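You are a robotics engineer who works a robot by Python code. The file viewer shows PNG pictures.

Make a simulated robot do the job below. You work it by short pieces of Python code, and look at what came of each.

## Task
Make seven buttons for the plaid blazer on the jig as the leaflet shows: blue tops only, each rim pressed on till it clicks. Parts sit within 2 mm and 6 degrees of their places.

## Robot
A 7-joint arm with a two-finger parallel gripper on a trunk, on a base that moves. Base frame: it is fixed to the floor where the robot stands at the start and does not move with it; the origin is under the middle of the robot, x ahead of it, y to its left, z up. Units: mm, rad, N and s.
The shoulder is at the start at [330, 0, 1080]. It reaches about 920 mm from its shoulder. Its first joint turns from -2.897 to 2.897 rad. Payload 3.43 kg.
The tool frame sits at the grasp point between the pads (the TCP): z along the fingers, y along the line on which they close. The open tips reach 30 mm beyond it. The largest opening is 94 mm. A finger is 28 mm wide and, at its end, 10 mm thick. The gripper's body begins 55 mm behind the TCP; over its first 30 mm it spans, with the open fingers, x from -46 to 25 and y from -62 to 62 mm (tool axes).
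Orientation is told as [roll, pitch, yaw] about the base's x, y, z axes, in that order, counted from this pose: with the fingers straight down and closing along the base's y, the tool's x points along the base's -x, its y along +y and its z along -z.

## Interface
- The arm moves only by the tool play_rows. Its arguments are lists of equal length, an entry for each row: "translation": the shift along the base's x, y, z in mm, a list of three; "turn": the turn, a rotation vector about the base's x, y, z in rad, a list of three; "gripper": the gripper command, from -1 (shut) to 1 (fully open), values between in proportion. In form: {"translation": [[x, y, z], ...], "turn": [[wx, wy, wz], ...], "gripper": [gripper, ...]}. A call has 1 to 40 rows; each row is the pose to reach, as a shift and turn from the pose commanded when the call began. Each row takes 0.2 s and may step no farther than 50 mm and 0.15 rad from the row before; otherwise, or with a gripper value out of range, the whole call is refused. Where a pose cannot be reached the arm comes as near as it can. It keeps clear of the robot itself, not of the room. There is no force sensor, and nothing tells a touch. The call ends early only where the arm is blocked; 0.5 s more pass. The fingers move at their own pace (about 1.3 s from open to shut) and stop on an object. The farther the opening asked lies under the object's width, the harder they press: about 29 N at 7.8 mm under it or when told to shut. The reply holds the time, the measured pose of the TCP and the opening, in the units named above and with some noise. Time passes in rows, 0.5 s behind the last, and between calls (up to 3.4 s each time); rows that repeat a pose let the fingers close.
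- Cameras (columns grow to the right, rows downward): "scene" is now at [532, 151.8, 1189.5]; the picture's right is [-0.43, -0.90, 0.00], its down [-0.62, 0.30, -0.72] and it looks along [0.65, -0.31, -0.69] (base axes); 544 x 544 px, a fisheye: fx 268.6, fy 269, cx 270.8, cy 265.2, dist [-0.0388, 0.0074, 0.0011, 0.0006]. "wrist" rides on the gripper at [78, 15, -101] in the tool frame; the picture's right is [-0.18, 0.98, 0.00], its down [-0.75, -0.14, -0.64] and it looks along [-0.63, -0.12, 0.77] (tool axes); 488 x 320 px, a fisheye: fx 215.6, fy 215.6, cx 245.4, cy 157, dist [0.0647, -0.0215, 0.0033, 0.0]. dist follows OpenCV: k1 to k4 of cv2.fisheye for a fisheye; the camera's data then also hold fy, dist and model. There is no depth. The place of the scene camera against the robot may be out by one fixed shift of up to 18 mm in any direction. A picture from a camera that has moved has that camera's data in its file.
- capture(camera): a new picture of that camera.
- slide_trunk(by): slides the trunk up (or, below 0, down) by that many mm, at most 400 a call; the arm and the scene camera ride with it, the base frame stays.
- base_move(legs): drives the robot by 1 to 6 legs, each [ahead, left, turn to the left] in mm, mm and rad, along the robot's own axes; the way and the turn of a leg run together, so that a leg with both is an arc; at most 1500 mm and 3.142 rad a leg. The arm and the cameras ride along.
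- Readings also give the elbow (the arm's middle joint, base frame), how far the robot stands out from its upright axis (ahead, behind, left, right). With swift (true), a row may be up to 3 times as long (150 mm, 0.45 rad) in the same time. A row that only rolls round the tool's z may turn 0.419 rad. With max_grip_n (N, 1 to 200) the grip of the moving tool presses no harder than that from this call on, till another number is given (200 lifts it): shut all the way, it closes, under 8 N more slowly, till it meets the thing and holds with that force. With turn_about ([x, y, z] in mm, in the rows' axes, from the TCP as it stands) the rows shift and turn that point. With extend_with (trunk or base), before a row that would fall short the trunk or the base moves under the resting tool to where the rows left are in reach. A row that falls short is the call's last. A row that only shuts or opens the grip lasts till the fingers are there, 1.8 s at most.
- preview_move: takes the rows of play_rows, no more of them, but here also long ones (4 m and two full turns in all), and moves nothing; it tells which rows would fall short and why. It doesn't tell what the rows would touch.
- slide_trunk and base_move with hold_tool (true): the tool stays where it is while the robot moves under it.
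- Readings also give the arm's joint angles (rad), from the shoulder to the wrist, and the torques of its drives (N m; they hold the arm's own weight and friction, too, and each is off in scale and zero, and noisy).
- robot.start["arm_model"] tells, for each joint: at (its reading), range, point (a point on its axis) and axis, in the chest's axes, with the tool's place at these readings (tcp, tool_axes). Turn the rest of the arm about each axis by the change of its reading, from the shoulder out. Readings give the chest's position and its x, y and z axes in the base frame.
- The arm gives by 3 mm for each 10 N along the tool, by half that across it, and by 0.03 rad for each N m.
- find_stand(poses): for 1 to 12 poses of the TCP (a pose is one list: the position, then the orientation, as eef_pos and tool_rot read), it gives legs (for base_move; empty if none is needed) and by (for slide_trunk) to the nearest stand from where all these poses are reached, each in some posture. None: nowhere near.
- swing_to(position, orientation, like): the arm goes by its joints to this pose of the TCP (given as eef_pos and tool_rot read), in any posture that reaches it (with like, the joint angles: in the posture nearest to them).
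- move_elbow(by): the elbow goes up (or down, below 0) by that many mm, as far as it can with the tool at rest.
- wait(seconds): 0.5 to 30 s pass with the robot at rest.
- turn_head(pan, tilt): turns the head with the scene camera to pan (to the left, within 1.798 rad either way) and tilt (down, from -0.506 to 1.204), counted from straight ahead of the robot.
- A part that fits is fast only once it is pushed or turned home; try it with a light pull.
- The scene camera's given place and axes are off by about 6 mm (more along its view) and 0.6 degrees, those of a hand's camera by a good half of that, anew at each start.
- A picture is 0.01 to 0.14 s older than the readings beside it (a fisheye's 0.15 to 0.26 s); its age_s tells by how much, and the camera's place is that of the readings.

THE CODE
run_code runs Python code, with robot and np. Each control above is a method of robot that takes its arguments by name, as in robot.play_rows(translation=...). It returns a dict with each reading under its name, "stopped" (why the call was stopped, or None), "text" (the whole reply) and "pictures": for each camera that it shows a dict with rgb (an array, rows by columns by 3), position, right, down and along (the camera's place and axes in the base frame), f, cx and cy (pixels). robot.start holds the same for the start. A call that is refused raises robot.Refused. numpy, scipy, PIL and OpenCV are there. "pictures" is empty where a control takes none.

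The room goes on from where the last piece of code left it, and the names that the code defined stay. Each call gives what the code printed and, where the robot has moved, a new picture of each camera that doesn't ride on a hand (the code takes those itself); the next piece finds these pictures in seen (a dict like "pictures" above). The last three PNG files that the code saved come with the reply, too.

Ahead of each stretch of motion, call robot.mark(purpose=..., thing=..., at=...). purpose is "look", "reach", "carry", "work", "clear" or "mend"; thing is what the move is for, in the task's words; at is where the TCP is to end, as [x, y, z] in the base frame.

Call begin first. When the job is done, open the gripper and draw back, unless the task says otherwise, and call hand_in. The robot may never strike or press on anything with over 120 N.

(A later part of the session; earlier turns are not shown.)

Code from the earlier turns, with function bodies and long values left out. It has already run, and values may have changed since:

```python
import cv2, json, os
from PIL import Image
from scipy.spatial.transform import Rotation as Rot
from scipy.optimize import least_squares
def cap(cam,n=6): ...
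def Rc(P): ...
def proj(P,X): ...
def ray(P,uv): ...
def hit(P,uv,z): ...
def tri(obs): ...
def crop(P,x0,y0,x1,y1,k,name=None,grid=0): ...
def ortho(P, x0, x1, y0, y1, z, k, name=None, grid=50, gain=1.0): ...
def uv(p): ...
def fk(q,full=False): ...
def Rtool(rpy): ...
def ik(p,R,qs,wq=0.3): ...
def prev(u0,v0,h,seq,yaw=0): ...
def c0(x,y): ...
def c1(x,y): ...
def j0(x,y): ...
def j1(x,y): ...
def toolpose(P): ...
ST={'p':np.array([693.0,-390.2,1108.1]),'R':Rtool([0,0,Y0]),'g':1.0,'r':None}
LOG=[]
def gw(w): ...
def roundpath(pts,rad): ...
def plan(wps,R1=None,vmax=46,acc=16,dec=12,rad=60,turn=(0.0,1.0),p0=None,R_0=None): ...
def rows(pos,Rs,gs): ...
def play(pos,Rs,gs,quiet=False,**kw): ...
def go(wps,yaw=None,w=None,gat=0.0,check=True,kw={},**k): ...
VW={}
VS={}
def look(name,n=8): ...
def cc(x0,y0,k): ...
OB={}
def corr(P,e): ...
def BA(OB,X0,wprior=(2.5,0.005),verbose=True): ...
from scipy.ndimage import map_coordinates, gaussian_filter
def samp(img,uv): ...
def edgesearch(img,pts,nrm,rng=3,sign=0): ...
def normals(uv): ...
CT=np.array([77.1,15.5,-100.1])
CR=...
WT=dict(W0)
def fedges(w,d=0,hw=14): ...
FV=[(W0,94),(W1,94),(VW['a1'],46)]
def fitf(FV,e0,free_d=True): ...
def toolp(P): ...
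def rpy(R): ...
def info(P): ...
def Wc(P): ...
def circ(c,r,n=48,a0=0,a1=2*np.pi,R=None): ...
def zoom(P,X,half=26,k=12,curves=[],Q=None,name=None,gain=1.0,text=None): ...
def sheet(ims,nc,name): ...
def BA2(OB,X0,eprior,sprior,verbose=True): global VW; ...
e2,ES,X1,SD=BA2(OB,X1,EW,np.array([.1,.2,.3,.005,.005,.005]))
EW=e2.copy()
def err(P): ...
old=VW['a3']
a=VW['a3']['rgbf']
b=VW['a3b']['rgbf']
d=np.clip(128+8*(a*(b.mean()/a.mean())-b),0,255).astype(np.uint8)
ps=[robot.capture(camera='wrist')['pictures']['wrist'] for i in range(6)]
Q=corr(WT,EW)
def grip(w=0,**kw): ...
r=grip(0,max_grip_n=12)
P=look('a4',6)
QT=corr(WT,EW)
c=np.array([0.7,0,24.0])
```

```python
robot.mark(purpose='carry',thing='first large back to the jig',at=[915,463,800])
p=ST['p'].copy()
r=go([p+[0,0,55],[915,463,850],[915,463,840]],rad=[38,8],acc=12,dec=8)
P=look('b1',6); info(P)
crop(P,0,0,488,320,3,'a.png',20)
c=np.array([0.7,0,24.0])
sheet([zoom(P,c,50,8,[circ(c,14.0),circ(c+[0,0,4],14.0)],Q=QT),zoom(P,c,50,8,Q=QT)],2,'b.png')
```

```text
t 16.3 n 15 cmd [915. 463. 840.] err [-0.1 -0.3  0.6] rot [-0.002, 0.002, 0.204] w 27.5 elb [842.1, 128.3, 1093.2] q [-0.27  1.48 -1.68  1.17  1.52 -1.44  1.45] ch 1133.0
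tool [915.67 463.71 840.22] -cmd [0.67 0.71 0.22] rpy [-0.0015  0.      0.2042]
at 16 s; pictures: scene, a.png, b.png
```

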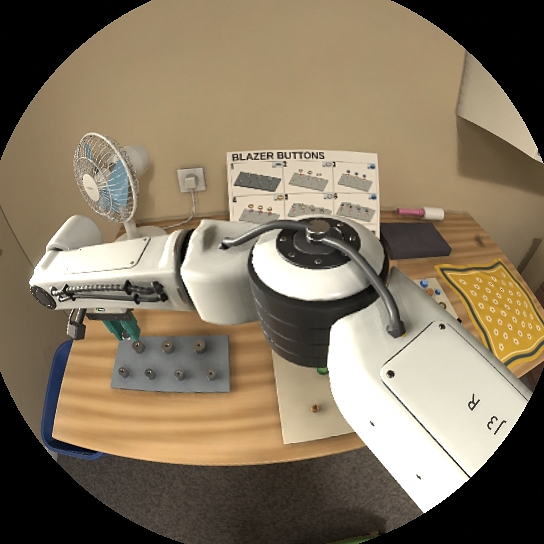

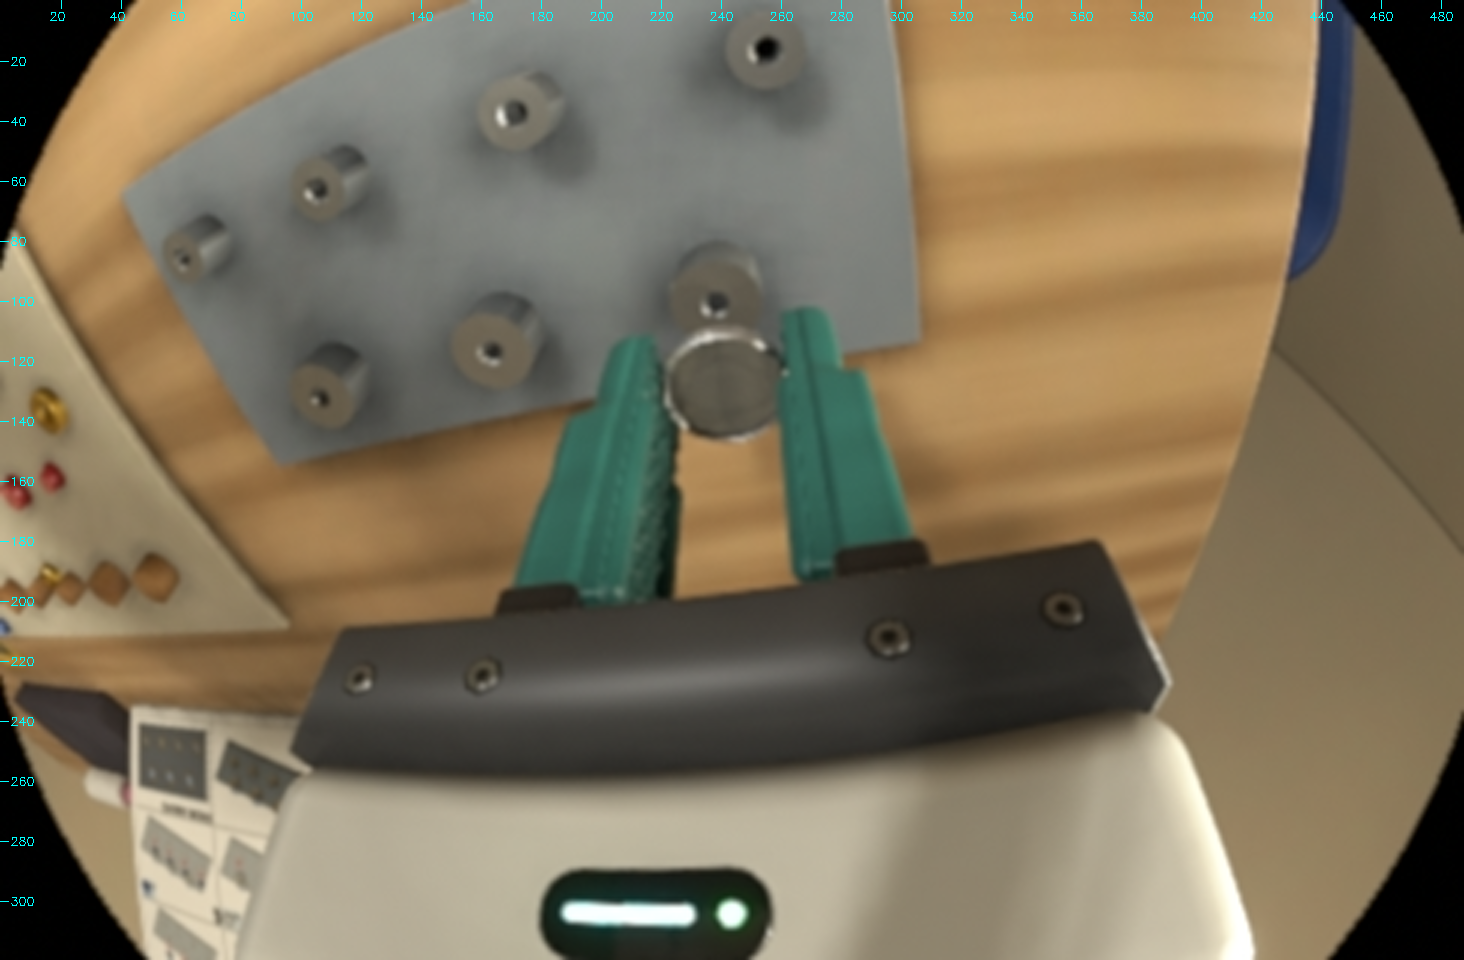

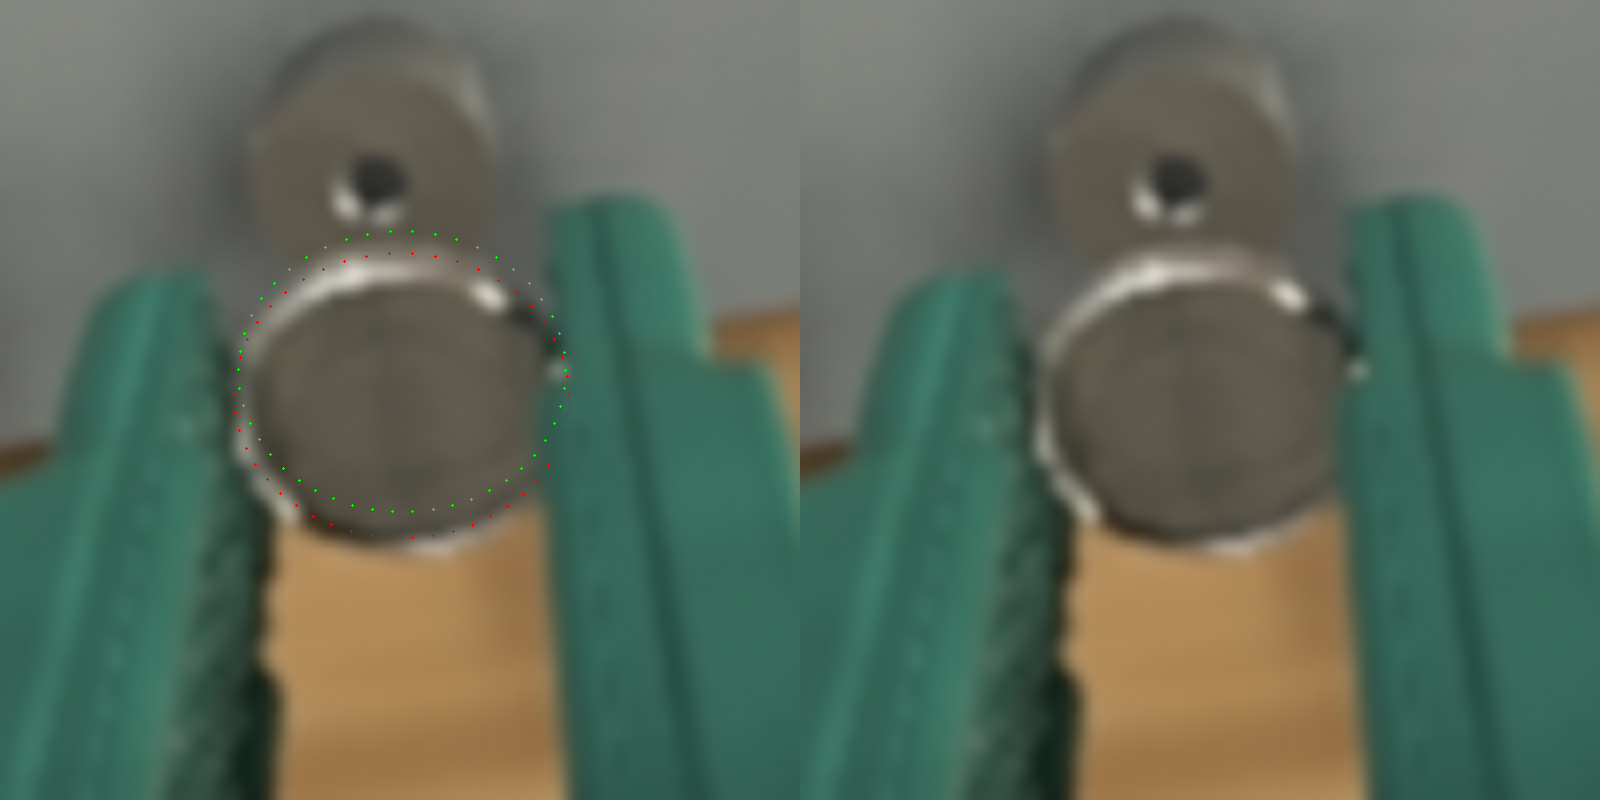

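```python
def fitcirc(img,Q,c,r,freer=True,mask=None,n=40,rng=2.5,sign=0,gmin=1.0,its=4,R=None):
    c=np.array(c,float); x=np.r_[c[:2],r]
    for it in range(its):
        cv=circ([x[0],x[1],c[2]],x[2],n,R=R); uv=proj(Q,cv); nn=normals(np.r_[uv[-1:],uv,uv[:1]])[1:-1]
        cen=proj(Q,[x[0],x[1],c[2]])[0]; nn*=np.sign(((uv-cen)*nn).sum(1))[:,None]
        m,g,o=edgesearch(img,uv,nn,rng if it==0 else min(rng,1.5),sign)
        ok=(g>gmin)&(uv[:,0]>3)&(uv[:,1]>3)&(uv[:,0]<img.shape[1]-4)&(uv[:,1]<img.shape[0]-4)
        if mask is not None: ok&=mask(uv,np.arange(n)*360/n)
        wv=ok*np.minimum(1,g/np.median(g[ok])) if ok.any() else ok*1.
        f=lambda y:np.r_[((proj(Q,circ([y[0],y[1],c[2]],y[2] if freer else r,n,R=R))-m)*nn).sum(1)*wv/0.25,(y[2]-r)/(3 if freer else .001),(y[:2]-c[:2])/20]
        s=least_squares(f,x,loss='cauchy'); x=s.x
    return np.array([x[0],x[1],c[2]]),x[2],m[ok],np.sqrt(np.median(s.fun[:n][ok]**2))*.25 if ok.any() else 9
def chroma(P): a=P['rgbf']; return gaussian_filter(100*(a[...,0]-a[...,2])/(a.sum(2)/3+10),0.5)
JN=['JL1','JL2','JL3','JS1','JS2','JS3','JS4']
D=cc(0,0,3)
g0=dict(JL1=D(715,302),JL2=D(492,350),JL3=D(320,398),JS1=D(764,49),JS2=D(513,113),JS3=D(317,191),JS4=D(183,259))
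P=VW['b1']; Q=Wc(P); ims=[]
for k in JN:
    c=hit(Q,g0[k],770.6)[0]; r0=12 if k[1]=='L' else 9
    c2,rr,m,e=fitcirc(chroma(P),Q,c,r0,sign=-1,mask=(lambda uv,a:uv[:,1]<108) if k=='JL1' else None)
    print(k,c.round(1),c2.round(1),round(rr,2),round(e,2),(c2-X1[k]).round(1))
    ims.append(zoom(P,c2,22,9,[circ(c2,rr),m,circ(c2,4,16)],text=k))
ims.append(cv2.resize(np.repeat(np.clip(chroma(P)[0:160,30:320]*5+60,0,255).astype(np.uint8)[...,None],3,2),(396,218)))
sheet(ims,4,'a.png')
```

```text
JL1 [915.7 459.8 770.6] [916.3 459.9 770.6] 13.01 0.08 [ 0.5 -3.6 -0. ]
JL2 [930.5 391.4 770.6] [931.2 391.  770.6] 13.17 0.12 [-0.  -3.3  0.1]
JL3 [946.4 321.8 770.6] [946.  322.4 770.6] 13.19 0.15 [-0.5 -2.3 -0. ]
JS1 [847.1 471.5 770.6] [847.5 471.9 770.6] 9.62 0.08 [ 0.2 -4.6 -0.1]
JS2 [861.  408.7 770.6] [861.2 408.7 770.6] 9.67 0.17 [ 0.1 -3.7 -0.1]
JS3 [875.4 345.6 770.6] [875.  345.7 770.6] 9.42 0.12 [-0.2 -3.2 -0. ]
JS4 [889.2 283.2 770.6] [888.7 283.1 770.6] 9.08 0.09 [-0.3 -2.   0.1]
at 16 s; pictures: a.png
```

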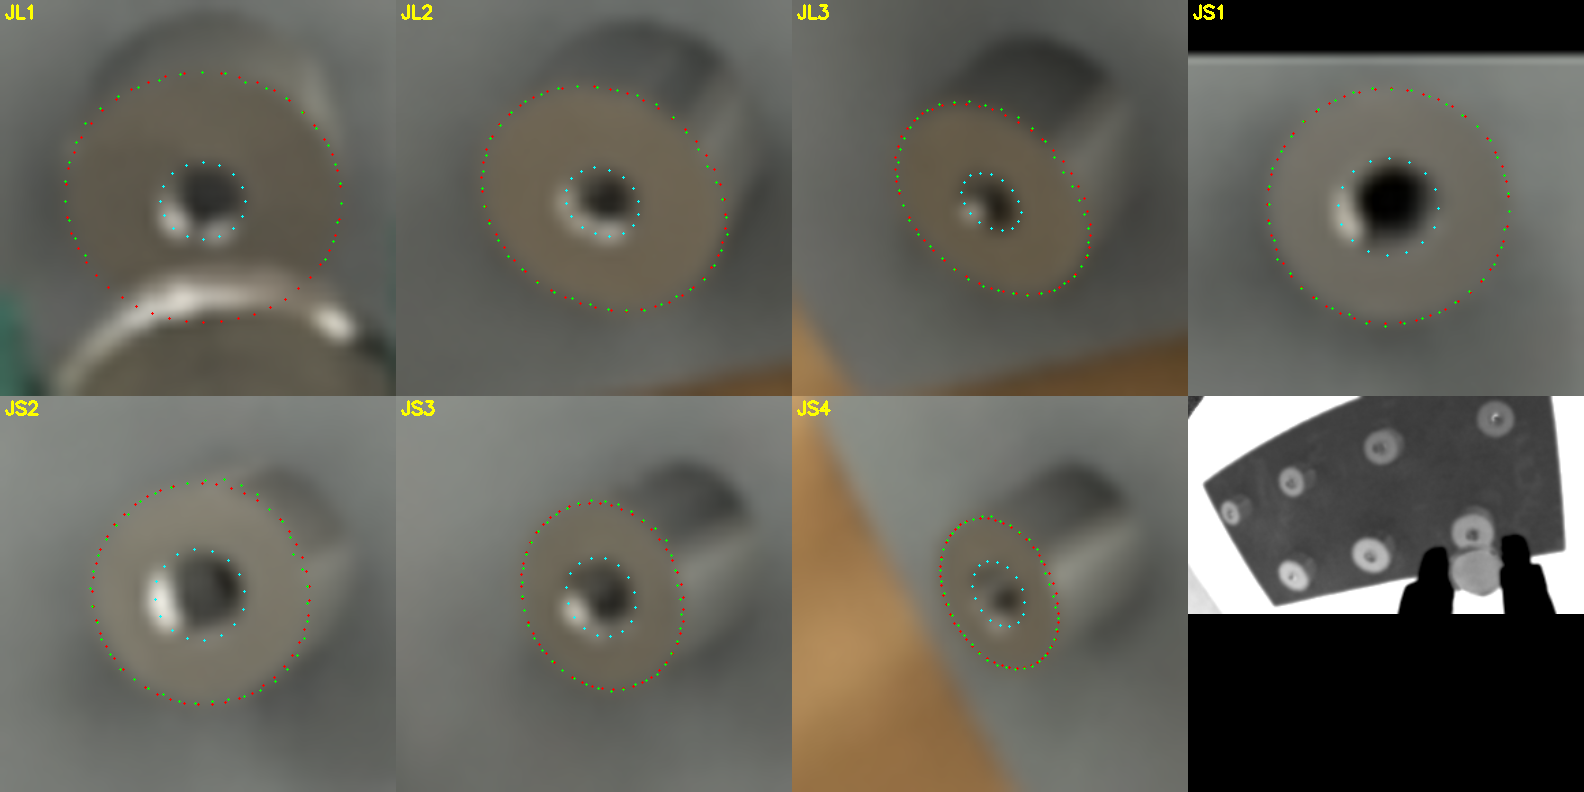

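```python
RP={k:(13.0 if k[1]=='L' else 9.5) for k in JN}
def prior(P):
    p,R=toolp(P)
    if P.get('read'):
        p=(p+np.array(P['read']['eef_pos']))/2; R=Rot.from_matrix([R,Rtool(P['read']['tool_rot'])]).mean().as_matrix()
    return p,R
def camat(p,R,e=None):
    Q=dict(WT); Q['position']=p+R@CT; M=R@CR; Q['right'],Q['down'],Q['along']=M.T
    return corr(Q,EW if e is None else e)
def dpose(pr,d): return pr[0]+d[:3],Rot.from_rotvec(d[3:]).as_matrix()@pr[1]
D=cc(0,0,3)
for k,v in dict(BL3=D(303,462),BS1=D(181,493),BS2=D(100,516),red3=D(271,628),RS3=D(147,603),RL2=D(213,679),RL3=D(165,689),mat0=D(980,53),JS4=D(1313,522),JS3=D(1424,494),JL3=D(1302,619),JL2=D(1405,585)).items(): OB[('a3',k)]=v
for k,v in g0.items(): OB[('b1',k)]=v
OB[('b1','mat3')]=D(290,626)
for v in ['a1','a2','a3','b1']:
    P=VW[v]; Q=Wc(P)
    for k in JN:
        if (v,k) in OB:
            c=hit(Q,OB[(v,k)],770.6)[0]
            c2,rr,m,e=fitcirc(chroma(P),Q,c,RP[k],sign=-1,mask=(lambda uv,a:uv[:,1]<108) if (k=='JL1' and v=='b1') else None)
            u=proj(Q,c2)[0]; print(v,k,round(rr,1),round(e,2),(u-OB[(v,k)]).round(2))
            if v=='b1' or np.abs(u-OB[(v,k)]).max()<0.8: OB[(v,k)]=tuple(u)
def jigpts(j):
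    x,y,z,th,sl,ss,gap=j; U=np.array([np.cos(th),np.sin(th),0]); V=np.array([-np.sin(th),np.cos(th),0]); o=np.array([x,y,z])
    d={f'JL{i+1}':o+V*sl*(1-i) for i in range(3)}; d.update({f'JS{i+1}':o-U*gap+V*ss*(1.5-i) for i in range(4)}); return d
def BA3(OB,X0,J0,eprior,sprior,sig=lambda v,k:0.2 if k[0]=='J' else 0.35):
    names=sorted({k for _,k in OB if k not in JN}); views=sorted({v for v,_ in OB}); nv=len(views)
    PR={v:prior(VW[v]) for v in views if v not in VS}; KS={v:[k for vv,k in OB if vv==v] for v in views}
    UV={v:np.array([OB[(v,k)] for k in KS[v]]) for v in views}; SG={v:np.array([sig(v,k) for k in KS[v]])[:,None] for v in views}
    def un(x):
        e=x[:6]; j=x[6:13]; es={v:x[13+6*i:19+6*i] for i,v in enumerate(views)}; X=dict(zip(names,x[13+6*nv:].reshape(-1,3))); X.update(jigpts(j)); return e,j,es,X
    def f(x,det=False):
        e,j,es,X=un(x); out=[];d={}
        for v in views:
            Q=corr(VS[v],es[v]) if v in VS else camat(*dpose(PR[v],es[v]),e)
            rr=proj(Q,[X[k] for k in KS[v]])-UV[v]; out.append((rr/SG[v]).ravel()); d[v]=rr
            out.append(es[v]/(np.array([12,12,12,.012,.012,.012]) if v in VS else np.array([.7,.7,.7,.002,.002,.002])))
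        out.append((e-eprior)/sprior)
        z=np.array([X[k][2] for k in X if k.startswith('mat')]); out.append((z-z.mean())/0.2)
        z=np.array([X[k][2] for k in X if k[:2] in('BL','BS')]); out.append((z-z.mean())/0.5)
        return d if det else np.concatenate(out)
    x=np.r_[eprior,J0,np.zeros(6*nv),np.concatenate([X0[k] for k in names])]
    r=least_squares(f,x,loss='soft_l1',x_scale='jac'); e,j,es,X=un(r.x)
    sd=np.sqrt(np.diag(np.linalg.inv(r.jac.T@r.jac)))
    print('wrist',np.round(e,4),sd[:6].round(4)); print('jig',j.round(3),sd[6:13].round(3)); print({v:float(np.sqrt((d**2).mean()).round(2)) for v,d in f(r.x,True).items()})
    for v in views:
        if v not in VS: print(v,es[v].round(4),(dpose(PR[v],es[v])[0]-VW[v]['cmd'][0]).round(2) if 'cmd' in VW[v] else '')
    return e,j,es,X,{v:dpose(PR[v],es[v]) for v in PR}
J=np.array([931,391,770.6,0.214,70.5,64.5,72])
e2,J,ES,X1,POSE=BA3(OB,X1,J,EW,np.array([.15,.3,.3,.005,.005,.005]))
for k in X1:
    if k[0] in 'BJm': print(k,X1[k].round(1))
```

```text
a1 JL1 14.6 0.12 [-1.32 -0.53]
a1 JL2 13.4 0.15 [-0.05  0.19]
a1 JL3 13.1 0.19 [-0.28 -0.49]
a1 JS1 9.5 9 [-0. -0.]
a1 JS2 9.6 0.17 [-1.28 -0.67]
a1 JS3 9.9 0.25 [0.02 0.23]
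a1 JS4 9.7 0.13 [ 0.11 -0.1 ]
a2 JL2 16.7 0.13 [-2.19  0.82]
a2 JL3 14.1 0.28 [-1.43  0.02]
a2 JS3 9.3 0.26 [-1.66 -1.71]
a2 JS4 9.8 0.27 [0.59 0.63]
a3 JL2 19.0 0.21 [-2.76  1.51]
a3 JL3 14.3 0.16 [-2.71 -0.31]
a3 JS3 8.0 0.48 [-3.   -4.31]
a3 JS4 8.6 0.23 [-2.6  -2.86]
b1 JL1 13.0 0.08 [0.08 0.56]
b1 JL2 13.2 0.12 [-0.24  0.66]
b1 JL3 13.2 0.15 [ 0.31 -0.38]
b1 JS1 9.6 0.08 [0.45 0.49]
b1 JS2 9.7 0.17 [0.02 0.33]
b1 JS3 9.4 0.12 [-0.06 -0.44]
b1 JS4 9.1 0.09 [-0.21 -0.47]
wrist [ 1.4279  0.5162  1.9094 -0.0002 -0.0025  0.0031] [0.15   0.2999 0.2999 0.0025 0.0016 0.0018]
jig [931.266 390.808 772.937   0.217  70.157  64.161  64.113] [0.809 0.671 0.738 0.002 0.21  0.168 0.2  ]
{'S0': 0.17, 'S1': 0.13, 'W1': 0.27, 'a1': 0.14, 'a2': 0.15, 'a3': 0.24, 'b1': 0.07}
W1 [-0.2554  0.1205  0.0906  0.0002  0.0011  0.0017] 
a1 [ 0.166   0.198  -0.8856 -0.0006 -0.0016 -0.0007] [-1.53  0.81 -1.95]
a2 [ 0.7118  0.0475 -0.3525  0.0005 -0.0019 -0.0008] [ 0.15  0.42 -1.33]
a3 [-0.2469 -0.6819  0.7206  0.001   0.0005 -0.0005] [ 0.5  -0.22  0.19]
b1 [-0.2323  0.1381  0.29   -0.0017  0.0004  0.0008] [0.05 0.34 0.7 ]
BL1 [846.7  83.5 768.2]
BL2 [859.4  22.6 768.3]
BL3 [872.4 -38.1 768.2]
BS1 [886.  -98.9 768.4]
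BS2 [ 899.5 -159.4  768.5]
BS3 [ 912.8 -220.   768.5]
BS4 [ 925.7 -280.8  768.4]
mat0 [774.3 133.3 753.1]
mat1 [ 881.1 -356.4  753. ]
mat2 [1223.4 -282.3  753.1]
mat3 [1116.3  207.6  753. ]
JL1 [916.1 459.3 772.9]
JL2 [931.3 390.8 772.9]
JL3 [946.4 322.3 772.9]
JS1 [847.9 471.  772.9]
JS2 [861.7 408.3 772.9]
JS3 [875.6 345.7 772.9]
JS4 [889.4 283.  772.9]
at 16 s; pictures: none, as the robot has not moved
```

```python
EW=e2.copy(); QT=camat(np.zeros(3),np.eye(3))
J[4:]=[70,64,64]; J[2]=773.1; JP=jigpts(J)
U=np.array([np.cos(J[3]),np.sin(J[3]),0]); V=np.array([-np.sin(J[3]),np.cos(J[3]),0]); Z=np.array([0,0,1.])
def gmask(P,w=None,held=0):
    a=P['rgbf']; m=np.zeros(a.shape[:2],np.uint8)
    cv2.fillPoly(m,[np.array([(74,320),(92,246),(111,206),(145,200),(148,193),(335,172),(369,176),(394,226),(422,320)])],1)
    w=P['read']['gripper_width'] if w is None else w
    for s in (1,-1):
        for (z0,z1,t0,t1) in [(30,0,10,13),(2,-55,18,27)]:
            pts=[[x,s*(w/2+y),z] for x in(-14,14) for z,t in((z0,t0),(z1,t1)) for y in(0,t)]
            cv2.fillConvexPoly(m,cv2.convexHull(proj(QT,pts).round().astype(np.int32)),1)
    if held: cv2.fillConvexPoly(m,cv2.convexHull(proj(QT,np.r_[circ([0,0,17],held),circ([0,0,33],held)]).round().astype(np.int32)),1)
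    m[a.sum(2)<25]=1
    return cv2.dilate(m,np.ones((7,7),np.uint8))>0
PL=np.array([-98.,34.,-120.,120.,758.,752.])  # u0,u1,v0,v1,ztop,zbot about the middle large post
def platepts(PL,cam):
    o=np.array([J[0],J[1],0]); cu,cv=(cam-o)@U,(cam-o)@V; out=[]
    for i in range(4):
        if i<2: t=np.linspace(PL[2]+6,PL[3]-6,24); p=o+PL[i]*U+t[:,None]*V; facing=(cu<PL[0]) if i==0 else (cu>PL[1]); n=U*(2*i-1)
        else: t=np.linspace(PL[0]+6,PL[1]-6,14); p=o+PL[i]*V+t[:,None]*U; facing=(cv<PL[2]) if i==2 else (cv>PL[3]); n=V*(2*i-5)
        out.append((p+Z*(PL[5] if facing else PL[4]),n,facing))
    return out
def measure(img,Q,X,N,mask,sign,rng,gmin):
    uv=proj(Q,X); T=np.cross(N,Z); d=proj(Q,X+0.5*T)-uv; d/=np.linalg.norm(d,axis=1)[:,None]; nn=np.stack([d[:,1],-d[:,0]],1); nn*=np.sign(((proj(Q,X+0.5*N)-uv)*nn).sum(1))[:,None]
    ok=(uv[:,0]>4)&(uv[:,1]>4)&(uv[:,0]<img.shape[1]-5)&(uv[:,1]<img.shape[0]-5)
    ui=np.clip(uv.round().astype(int),0,[img.shape[1]-1,img.shape[0]-1]); ok&=~mask[ui[:,1],ui[:,0]]
    if not ok.any(): return ok,uv,nn
    m=uv.copy(); mm,g,o=edgesearch(img,uv[ok],nn[ok],rng,sign); m[ok]=mm; ok[ok]=g>gmin
    return ok,m,nn
P=VW['b1']; Q=camat(*POSE['b1'])
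print([((hit(Q,D(*u),758)[0]-JP['JL2'])@np.array([U,V]).T).round(1) for u in [(121,193),(284,464),(921,341)]])
PL[:4]=[-96,32,-127,127]
cs=[p for p,n,f in platepts(PL,Q['position'])]
im=crop(P,0,0,340,200,4)
for p in cs+[circ([*JP[k][:2],758],RP[k],24) for k in JN]:
    for u in proj(Q,p): cv2.circle(im,(int((u[0]+.5)*4),int((u[1]+.5)*4)),1,(255,0,0),-1)
Image.fromarray(im).save('a.png')
c=np.array([0.1,-0.2,23.3])
sheet([zoom(VW[v],c,32,12,[circ(c,14.0,24),circ(c+[0,0,4],14.0,24)],Q=QT) for v in ['a4','b1']],2,'b.png')
```

```text
[array([ -96.4, -127.8]), array([  31.7, -125.2]), array([ 31.6, 130.3])]
at 16 s; pictures: a.png, b.png
```

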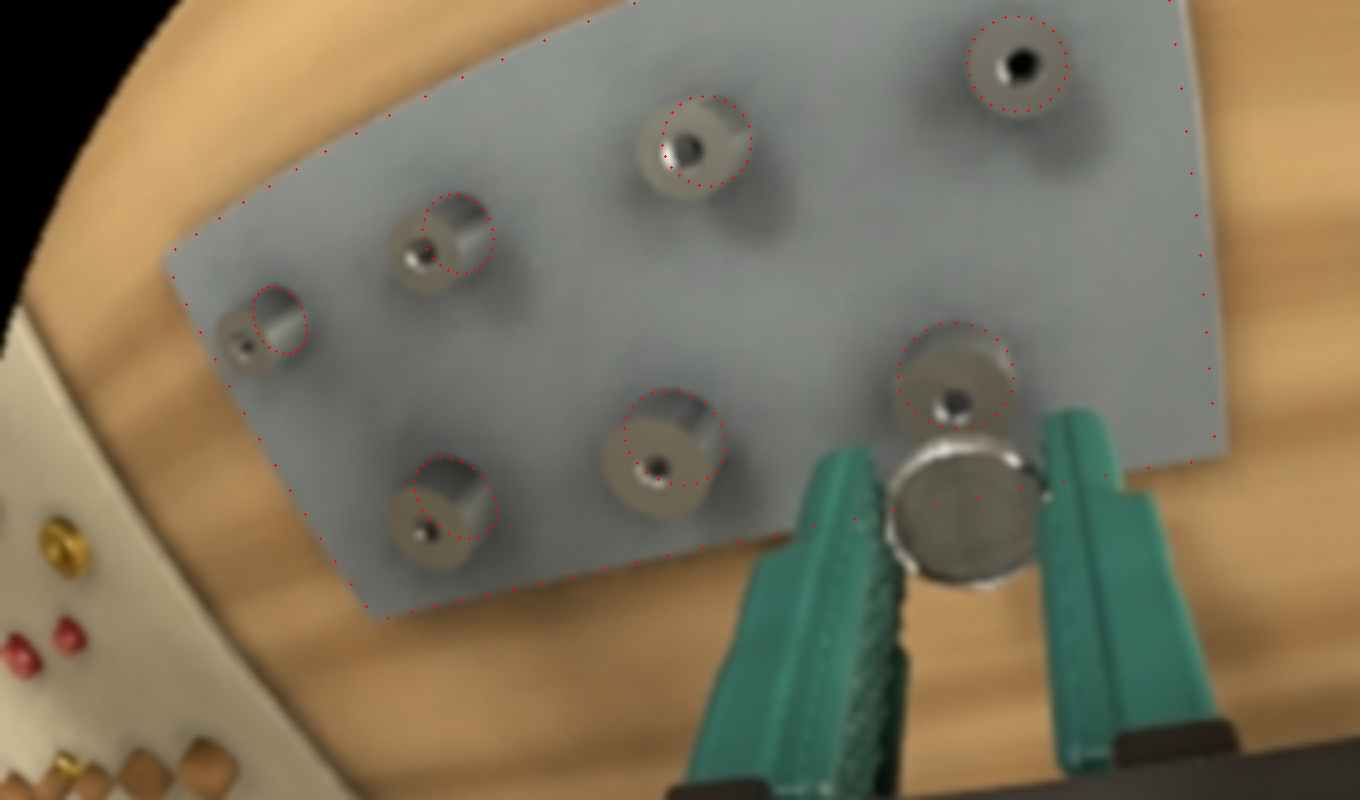

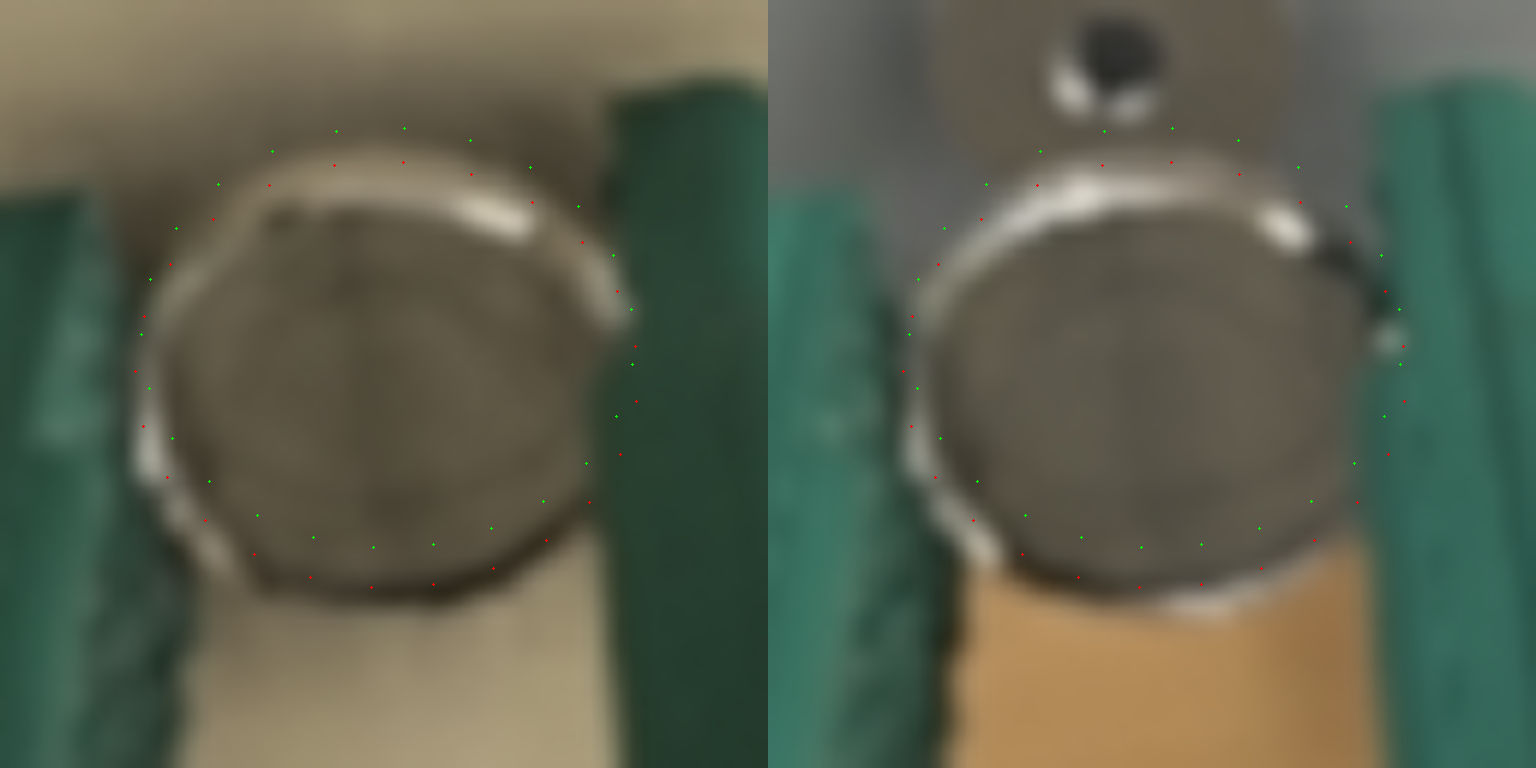

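```python
for i in range(2):
    xa=fitf(FV,EW); EW[:3]=xa[:3]
    EW,J,ES,X1,POSE=BA3(OB,X1,J,EW,np.array([.15,.3,.3,.003,.003,.003]))
QT=camat(np.zeros(3),np.eye(3))
VW['a1']['read']['gripper_width']
def lum(P): return P['rgbf'].mean(2)
def rb(P): a=P['rgbf']; return 100*(a[...,0]-a[...,2])/a[20:150].mean()
PL=np.array([-96.5,33,-129,131,756,752.])
for it in range(3):
    M=[]
    for v in ['a1','a2','a3','b1']:
        P=VW[v]; Q=camat(*POSE[v]); mk=gmask(P,held=15 if v=='b1' else 0); img=rb(P)
        for i,(X,n,fc) in enumerate(platepts(PL,Q['position'])):
            if fc: continue
            ok,m,nn=measure(img,Q,X,np.tile(n,(len(X),1)),mk,1,2.5,3); M.append((v,Q,i,ok,m,nn))
    f=lambda x:np.concatenate([(((proj(Q,platepts(x,Q['position'])[i][0])-m)*nn).sum(1))[ok]/.25 for v,Q,i,ok,m,nn in M]+[(x-PL)/20,[(x[0]+x[1]+64)/.3,(x[2]+x[3])/.3]])
    s=least_squares(f,PL,loss='cauchy'); PL=s.x
print(PL.round(2))
for v,Q,i,ok,m,nn in M:
    rr=((proj(Q,platepts(PL,Q['position'])[i][0])-m)*nn).sum(1)[ok]; print(v,i,rr.round(1))
```

```text
[ 1.56 -0.44  1.9   0.17 13.5 ] [0.05 0.16 0.75 0.21 0.12] tool pos [ 75.95  16.88 -98.36]
[[-0.06 -0.35  0.63 -0.49 -0.45  0.13]
 [-0.24 -0.15 -0.89 -0.06  0.03  0.43]
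 [ 0.22  1.12  0.47  0.46  0.38 -0.15]]
wrist [ 1.5646 -0.4461  1.8924 -0.0009 -0.0024  0.0028] [0.15   0.2999 0.2999 0.002  0.0014 0.0016]
jig [930.589 390.947 772.39    0.218  70.154  64.155  64.119] [0.777 0.659 0.719 0.002 0.211 0.168 0.199]
{'S0': 0.17, 'S1': 0.13, 'W1': 0.27, 'a1': 0.14, 'a2': 0.15, 'a3': 0.24, 'b1': 0.07}
W1 [-0.2735  0.1177  0.0877  0.0003  0.0013  0.0017] 
a1 [ 0.1713  0.1973 -0.8798 -0.0006 -0.0015 -0.0007] [-1.52  0.81 -1.94]
a2 [ 0.7548  0.0471 -0.3433  0.0005 -0.0017 -0.0008] [ 0.19  0.42 -1.32]
a3 [-0.1956 -0.6778  0.7239  0.001   0.0006 -0.0005] [ 0.56 -0.22  0.19]
b1 [-0.2854  0.1398  0.2867 -0.0016  0.0005  0.0009] [-0.    0.35  0.7 ]
[ 1.56 -0.55  1.9   0.16 13.5 ] [0.05 0.16 0.75 0.21 0.12] tool pos [ 76.03  16.89 -98.29]
[[-0.05 -0.35  0.59 -0.48 -0.46  0.11]
 [-0.23 -0.16 -0.92 -0.06  0.02  0.41]
 [ 0.22  1.12  0.45  0.46  0.37 -0.16]]
wrist [ 1.5634 -0.5553  1.8993 -0.0012 -0.0024  0.0026] [0.15   0.2999 0.2999 0.002  0.0014 0.0016]
jig [930.539 390.957 772.343   0.218  70.153  64.152  64.122] [0.781 0.659 0.718 0.002 0.211 0.168 0.199]
{'S0': 0.17, 'S1': 0.13, 'W1': 0.27, 'a1': 0.14, 'a2': 0.15, 'a3': 0.24, 'b1': 0.07}
W1 [-0.2802  0.115   0.0849  0.0003  0.0013  0.0017] 
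a1 [ 0.1735  0.1974 -0.8788 -0.0005 -0.0015 -0.0008] [-1.52  0.81 -1.94]
a2 [ 0.7742  0.0478 -0.3403  0.0005 -0.0017 -0.0008] [ 0.21  0.42 -1.32]
a3 [-0.1729 -0.6754  0.7248  0.001   0.0006 -0.0006] [ 0.58 -0.22  0.19]
b1 [-0.3144  0.1407  0.2874 -0.0015  0.0006  0.0009] [-0.03  0.35  0.7 ]
[ -97.24   32.91 -129.83  130.31  756.66  752.  ]
a1 1 [ 0.  -0.   0.1  0.1 -0.1 -0.2 -0.1  0.1  0.1  0.1  0.2 -0.1 -0.2 -0.1 -0.  -0.   0.   0.1 -0.1 -0.2 -0.1  0.1]
a1 3 [0.1 0.1 0.1 0.2 0.2 0.1 0.1]
a2 1 [-0.  -0.   0.   0.  -1.2 -1.7 -0.3 -0.1  0.1 -0.   0.1 -0.7 -1.8 -0.7 -0.2 -0.1  0.   0.  -0.4 -1.7]
a2 3 []
a3 1 [-0.  -0.1 -0.1 -0.  -2.  -2.4 -1.9 -0.2  0.  -0.   0.1 -0.1 -2.4 -2.  -0.7  0.  -0. ]
a3 3 []
b1 0 [ 0.   0.  -0.   0.1  0.1 -0.1  0.  -0.   0.  -0.1 -0.1  0.  -0.1]
b1 1 [ 0.2 -0.  -0.  -0.   0.1  0.1  0.   0.   0.1  0.1 -0.1  0.2  0.4]
b1 2 [ 0.1  0.1  0.1 -0.1  0.1  0.   0.2  0.2 -0.  -0.1 -0.1 -0.1 -0.  -0. ]
b1 3 [-0.1 -0.2 -0.   0.1  0.  -0.1 -0.1  0.  -0.   0.1 -0.1]
at 16 s; pictures: none, as the robot has not moved
```

```python
JP=jigpts(J); U=np.array([np.cos(J[3]),np.sin(J[3]),0]); V=np.array([-np.sin(J[3]),np.cos(J[3]),0])
FREE=set(JN)
def locate(P,held=0,posts=None,verbose=True,extra=[],rs=.002):
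    pr=prior(P); d=np.zeros(6); mk=gmask(P,held=held); i1=rb(P); i2=chroma(P); posts=FREE if posts is None else posts
    for it in range(4):
        Q=camat(*dpose(pr,d)); M=[]; rng=3 if it==0 else 1.5
        occ=mk.astype(np.uint8)
        for k in JN:
            r_=RP[k] if k in FREE else RP[k]+4.5; h=0 if k in FREE else 15
            cv2.fillConvexPoly(occ,cv2.convexHull(proj(Q,np.r_[circ(JP[k]+Z*h,r_+3,16),circ(JP[k]-Z*16,RP[k]+3,16)]).round().astype(np.int32)),1)
        for i,(X,n,fc) in enumerate(platepts(PL,Q['position'])):
            if fc: continue
            ok,m,nn=measure(i1,Q,X,np.tile(n,(len(X),1)),occ>0,1,rng,3); M.append((X[ok],m[ok],nn[ok],.25,'e%d'%i))
        for k in posts:
            dd=JP[k]-Q['position']
            if np.hypot(dd[0],dd[1])>-1.25*dd[2]: continue
            X=circ(JP[k],RP[k],24); ok,m,nn=measure(i2,Q,X,(X-JP[k])/RP[k],mk,-1,rng,1.0); M.append((X[ok],m[ok],nn[ok],.35,k))
        for fn in extra: M+=fn(P,Q,mk,rng)
        M=[m for m in M if len(m[0])]
        XX=np.concatenate([m[0] for m in M]); mm=np.concatenate([m[1] for m in M]); nn=np.concatenate([m[2] for m in M]); sg=np.concatenate([np.full(len(m[0]),m[3]) for m in M])
        f=lambda d:((proj(camat(*dpose(pr,d)),XX)-mm)*nn).sum(1)/sg
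        w=np.ones(len(XX))
        for k2 in range(4):
            s=least_squares(lambda d:np.r_[f(d)*w,d/np.array([1,1,1,rs,rs,rs])],d,x_scale=[1,1,1,.005,.005,.005]); d=s.x; w=1/np.sqrt(1+f(d)**2)
    p,R=dpose(pr,d); P['pose']=(p,R); Q=camat(p,R); P['Q']=Q
    if verbose:
        print('loc',p.round(2),'-cmd',(p-P['cmd'][0]).round(2),'-prior',d[:3].round(2),'rpy',rpy(R).round(4),'sd',np.sqrt(np.diag(np.linalg.inv(s.jac.T@s.jac)))[:3].round(2),' '.join('%s:%d/%.2f'%(m[4],len(m[0]),np.median(np.abs(((proj(Q,m[0])-m[1])*m[2]).sum(1)))) for m in M))
    return p,R
p,R=locate(VW['b1'],held=15); print(POSE['b1'][0],JP['JL1'],X1['BL1'],POSE['a3'][0])
P=VW['b1']
zt=POSE['a3'][0][2]-(X1['BL1'][2]+2); print(zt)
c2,rr,m,e=fitcirc(chroma(P),QT,[0,0,zt],14,freer=False,sign=1,mask=lambda uv,a:(uv[:,1]>140),gmin=4); print(c2,e)
c=np.array([c2[0],0,zt])
sheet([zoom(VW[v],c,32,12,[circ(c,14.0,24),circ(c+[0,0,4],14.0,24),m],Q=QT) for v in ['a4','b1']],2,'b.png')
```

```text
loc [914.99 463.43 840.58] -cmd [-0.01  0.43  0.58] -prior [-0.3   0.22  0.17] rpy [-0.0037  0.0026  0.2056] sd [0.1  0.08 0.12] e0:13/0.04 e1:13/0.08 e2:14/0.05 e3:11/0.09 JS2:24/0.16 JL3:24/0.21 JS3:24/0.20 JL1:14/0.18 JS4:24/0.34 JL2:24/0.16 JS1:22/0.10
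[914.97035684 463.34746773 840.69825373] [915.38496214 459.45344237 772.34283411] [846.07932508  83.6461165  767.63051082] [846.61579854  82.84822164 793.63840675]
24.00789592550234
[-1.50901535  1.65035439 24.00789593] 0.3716284657959253
at 16 s; pictures: b.png
```

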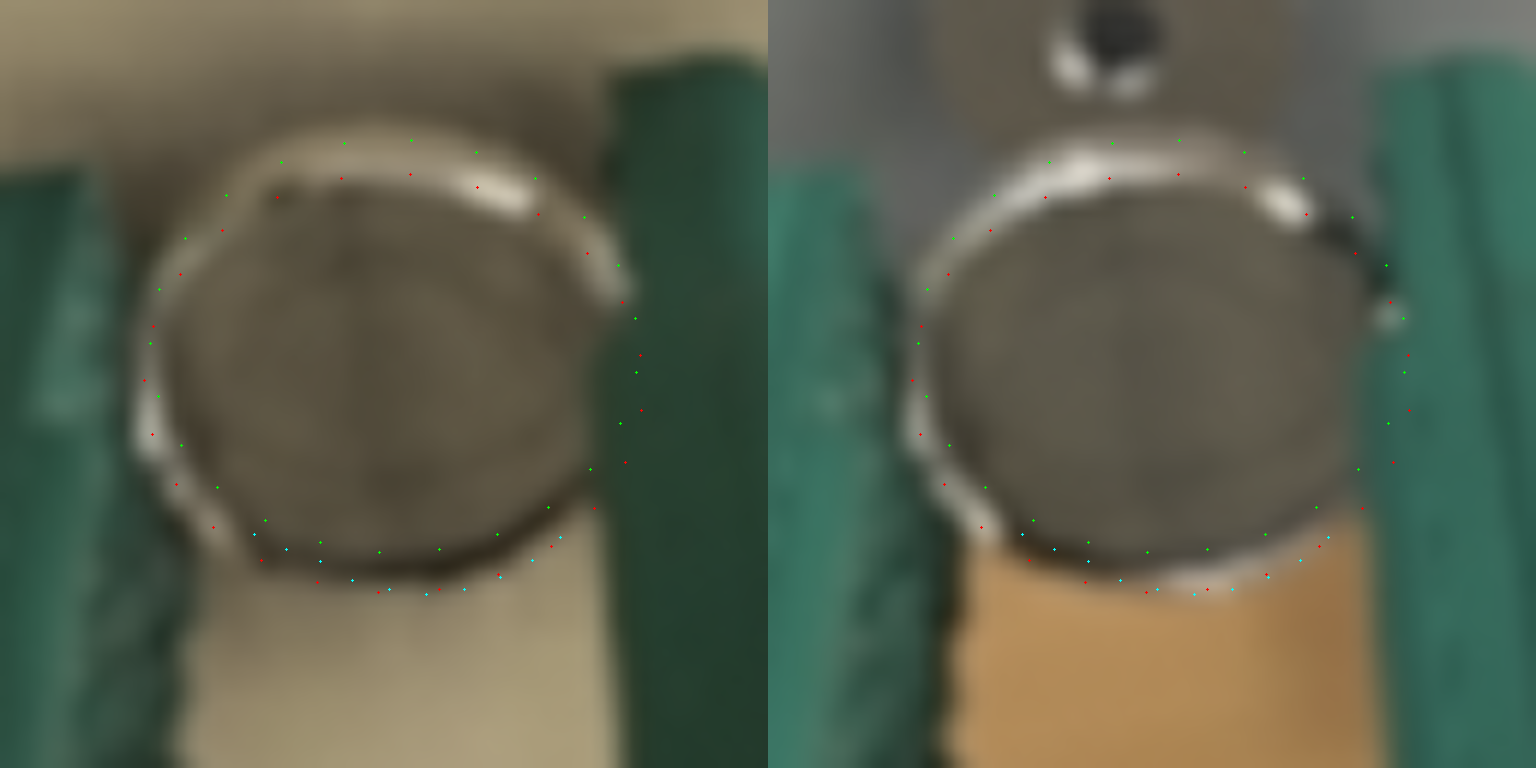

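```python
def shift(A,B,u,h=14):
    x,y=int(u[0]),int(u[1]); a=cv2.cvtColor(A['rgbf'],cv2.COLOR_RGB2GRAY); b=cv2.cvtColor(B['rgbf'],cv2.COLOR_RGB2GRAY)
    t=a[y-h:y+h,x-h:x+h]; w=np.array([[1,0,x-h],[0,1,y-h]],np.float32)
    cc_,w=cv2.findTransformECC(t,b,w,cv2.MOTION_TRANSLATION,(3,100,1e-5),None,1); return w[:,2]-[x-h,y-h],cc_
for k in ['BL3','BS1','red3','RL2','JS4','JL3','mat0']:
    print(k,shift(VW['a3b'],VW['a4'],OB[('a3',k)]))
print(shift(VW['a3b'],VW['a4'],(243,125),20))
```

```text
BL3 (array([-1.42618561,  0.9395752 ]), 0.9353834009376336)
BS1 (array([-1.18136215,  1.07928467]), 0.986788777857496)
red3 (array([-0.58270264,  1.0907135 ]), 0.9972893021682853)
RL2 (array([-0.56667709,  0.77011108]), 0.988997237764923)
JS4 (array([0.43838501, 1.06478882]), 0.9954433105462835)
JL3 (array([0.2727356 , 0.94587708]), 0.9980438583641725)
mat0 (array([0.40600586, 0.27771664]), 0.9986068368786699)
(array([-1.46430969,  1.79985809]), 0.7287388903013081)
at 16 s; pictures: none, as the robot has not moved
```

```python
ks=[k for v,k in OB if v=='a3']; uvs=np.array([np.array(OB[('a3',k)])+shift(VW['a3b'],VW['a4'],OB[('a3',k)])[0] for k in ks]); base=proj(camat(*POSE['a3']),[X1[k] for k in ks])-np.array([OB[('a3',k)] for k in ks])
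s=least_squares(lambda d:np.r_[((proj(camat(*dpose(POSE['a3'],d)),[X1[k] for k in ks])-base-uvs)/.15).ravel(),d/[3,3,3,.002,.002,.002]],np.zeros(6),loss='cauchy'); print(s.x.round(4))
p4,R4=dpose(POSE['a3'],s.x); print('back in tool',(X1['BL1']-p4)@R4)
def go(wps,yaw=None,w=None,gat=0.0,check=True,kw={},hold=1,R1=None,**k):
    if R1 is None: R1=None if yaw is None else Rtool([0,0,yaw])
    pos,Rs=plan(wps,R1,**k); n=len(pos)
    gs=[ST['g'] if (w is None or i<gat*n) else gw(w) for i in range(n)]
    if hold:
        # soft landing: spread the last step over more rows
        a=pos[-2] if n>1 else ST['p']; b=pos[-1]
        pos=np.vstack([pos[:-1],a+(b-a)*0.9]+[b]*hold); Rs=Rs+[Rs[-1]]*hold; gs=gs+[gs[-1]]*hold
    if check:
        pv=robot.preview_move(**rows(pos,Rs,gs))
        if 'every row' not in pv['text']: print('NOT MOVED',pv['text']); return None
    return play(pos,Rs,gs,**kw)
H=np.array([0.3,-0.35,26.3])   # underside of the held back, tool frame
def aim(P,H,T,dz=0,R=None):
    p,Rr=P['pose']; d=T+Z*dz-(p+Rr@H); return ST['p']+d
t=aim(VW['b1'],H,JP['JL1'],12); t[2]=772.3+26.3+12.5; print(t)
r=go([t],dec=8)
P=look('b2',4); p,R=locate(P,held=15); print('offset',((p+R@H-JP['JL1'])@np.array([U,V,Z]).T).round(2))
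S=cap('scene',6); VS['b2']=S
sheet([zoom(P,JP['JL1'],40,10,[circ(JP['JL1'],13),circ(p+R@H,14)],Q=P['Q']),crop(S,110,315,170,375,13)],2,'a.png')
```

```text
[-0.0548  0.265  -1.5216  0.0005 -0.0001  0.0002]
back in tool [ 0.32399089  0.6881387  24.48503447]
[915.66732379 459.53652901 811.1       ]
t 17.4 n 5 cmd [915.7 459.5 811.1] err [-0.2  0.2 -1.7] rot [-0.002, 0.002, 0.204] w 27.5 elb [839.4, 129.6, 1075.0] q [-0.27  1.43 -1.69  1.16  1.49 -1.4   1.44] ch 1133.0
loc [915.78 459.69 810.64] -cmd [ 0.12  0.15 -0.46] -prior [-0.04  0.4   0.91] rpy [-0.0033  0.0022  0.206 ] sd [0.07 0.06 0.1 ] e0:13/0.04 e1:12/0.14 e2:13/0.04 e3:11/0.05 JS2:24/0.14 JS3:24/0.11 JL2:24/0.24 JS1:21/0.18
offset [ 0.08 -0.29 12.  ]
at 17 s; pictures: scene, a.png
```

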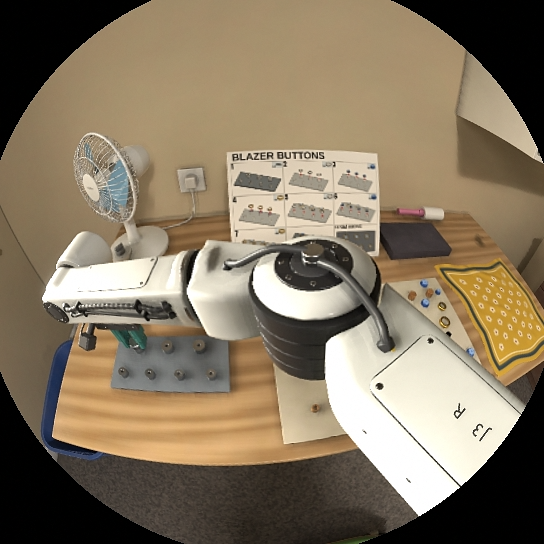

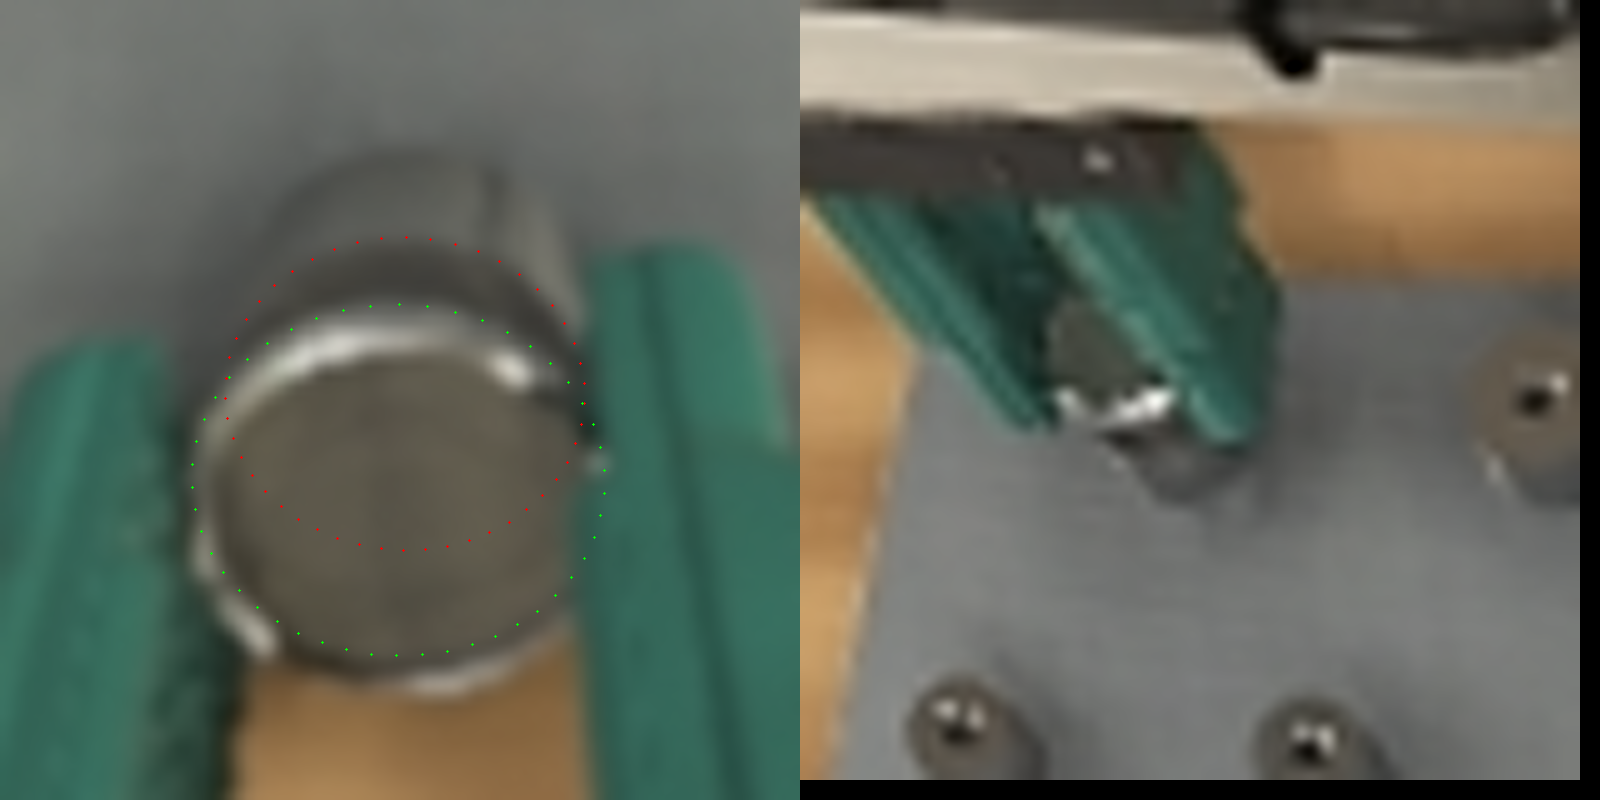

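```python
t=aim(VW['b2'],H,JP['JL1'],-0.7); print(t)
r=go([t],vmax=4,dec=3); print(r['joint torques'],LOG[-2][2]['joint torques'])
P=look('b3',4); p,R=locate(P,held=15); print('offset',((p+R@H-JP['JL1'])@np.array([U,V,Z]).T).round(2))
sheet([zoom(P,JP['JL1'],40,10,[circ(JP['JL1'],13),circ(p+R@H,14)],Q=P['Q']),zoom(P,JP['JL1'],40,10,Q=P['Q'])],2,'a.png')
print(shift(VW['b2'],P,(241,128),17))
```

```text
[915.52989737 459.80015402 798.39636109]
t 18.5 n 5 cmd [915.5 459.8 798.4] err [ 1.  -0.3  0.7] rot [-0.003, 0.002, 0.204] w 27.5 elb [835.7, 134.2, 1065.8] q [-0.28  1.41 -1.7   1.13  1.48 -1.39  1.43] ch 1133.0
[0.75, 29.24, 12.0, 1.12, -1.03, -0.13, 0.1] [0.29, 29.72, 12.79, 1.88, -0.93, -0.09, 0.11]
loc [916.1  460.14 799.06] -cmd [0.57 0.34 0.66] -prior [ 0.05  0.34 -0.04] rpy [-0.0036  0.0022  0.2057] sd [0.06 0.05 0.09] e0:13/0.05 e1:12/0.14 e2:12/0.06 e3:11/0.05 JS2:24/0.09 JS3:24/0.12 JL2:24/0.49 JS1:20/0.21
offset [0.48 0.07 0.42]
(array([ 0.08621216, -0.0216217 ]), 0.9775702592622489)
at 19 s; pictures: scene, a.png
```

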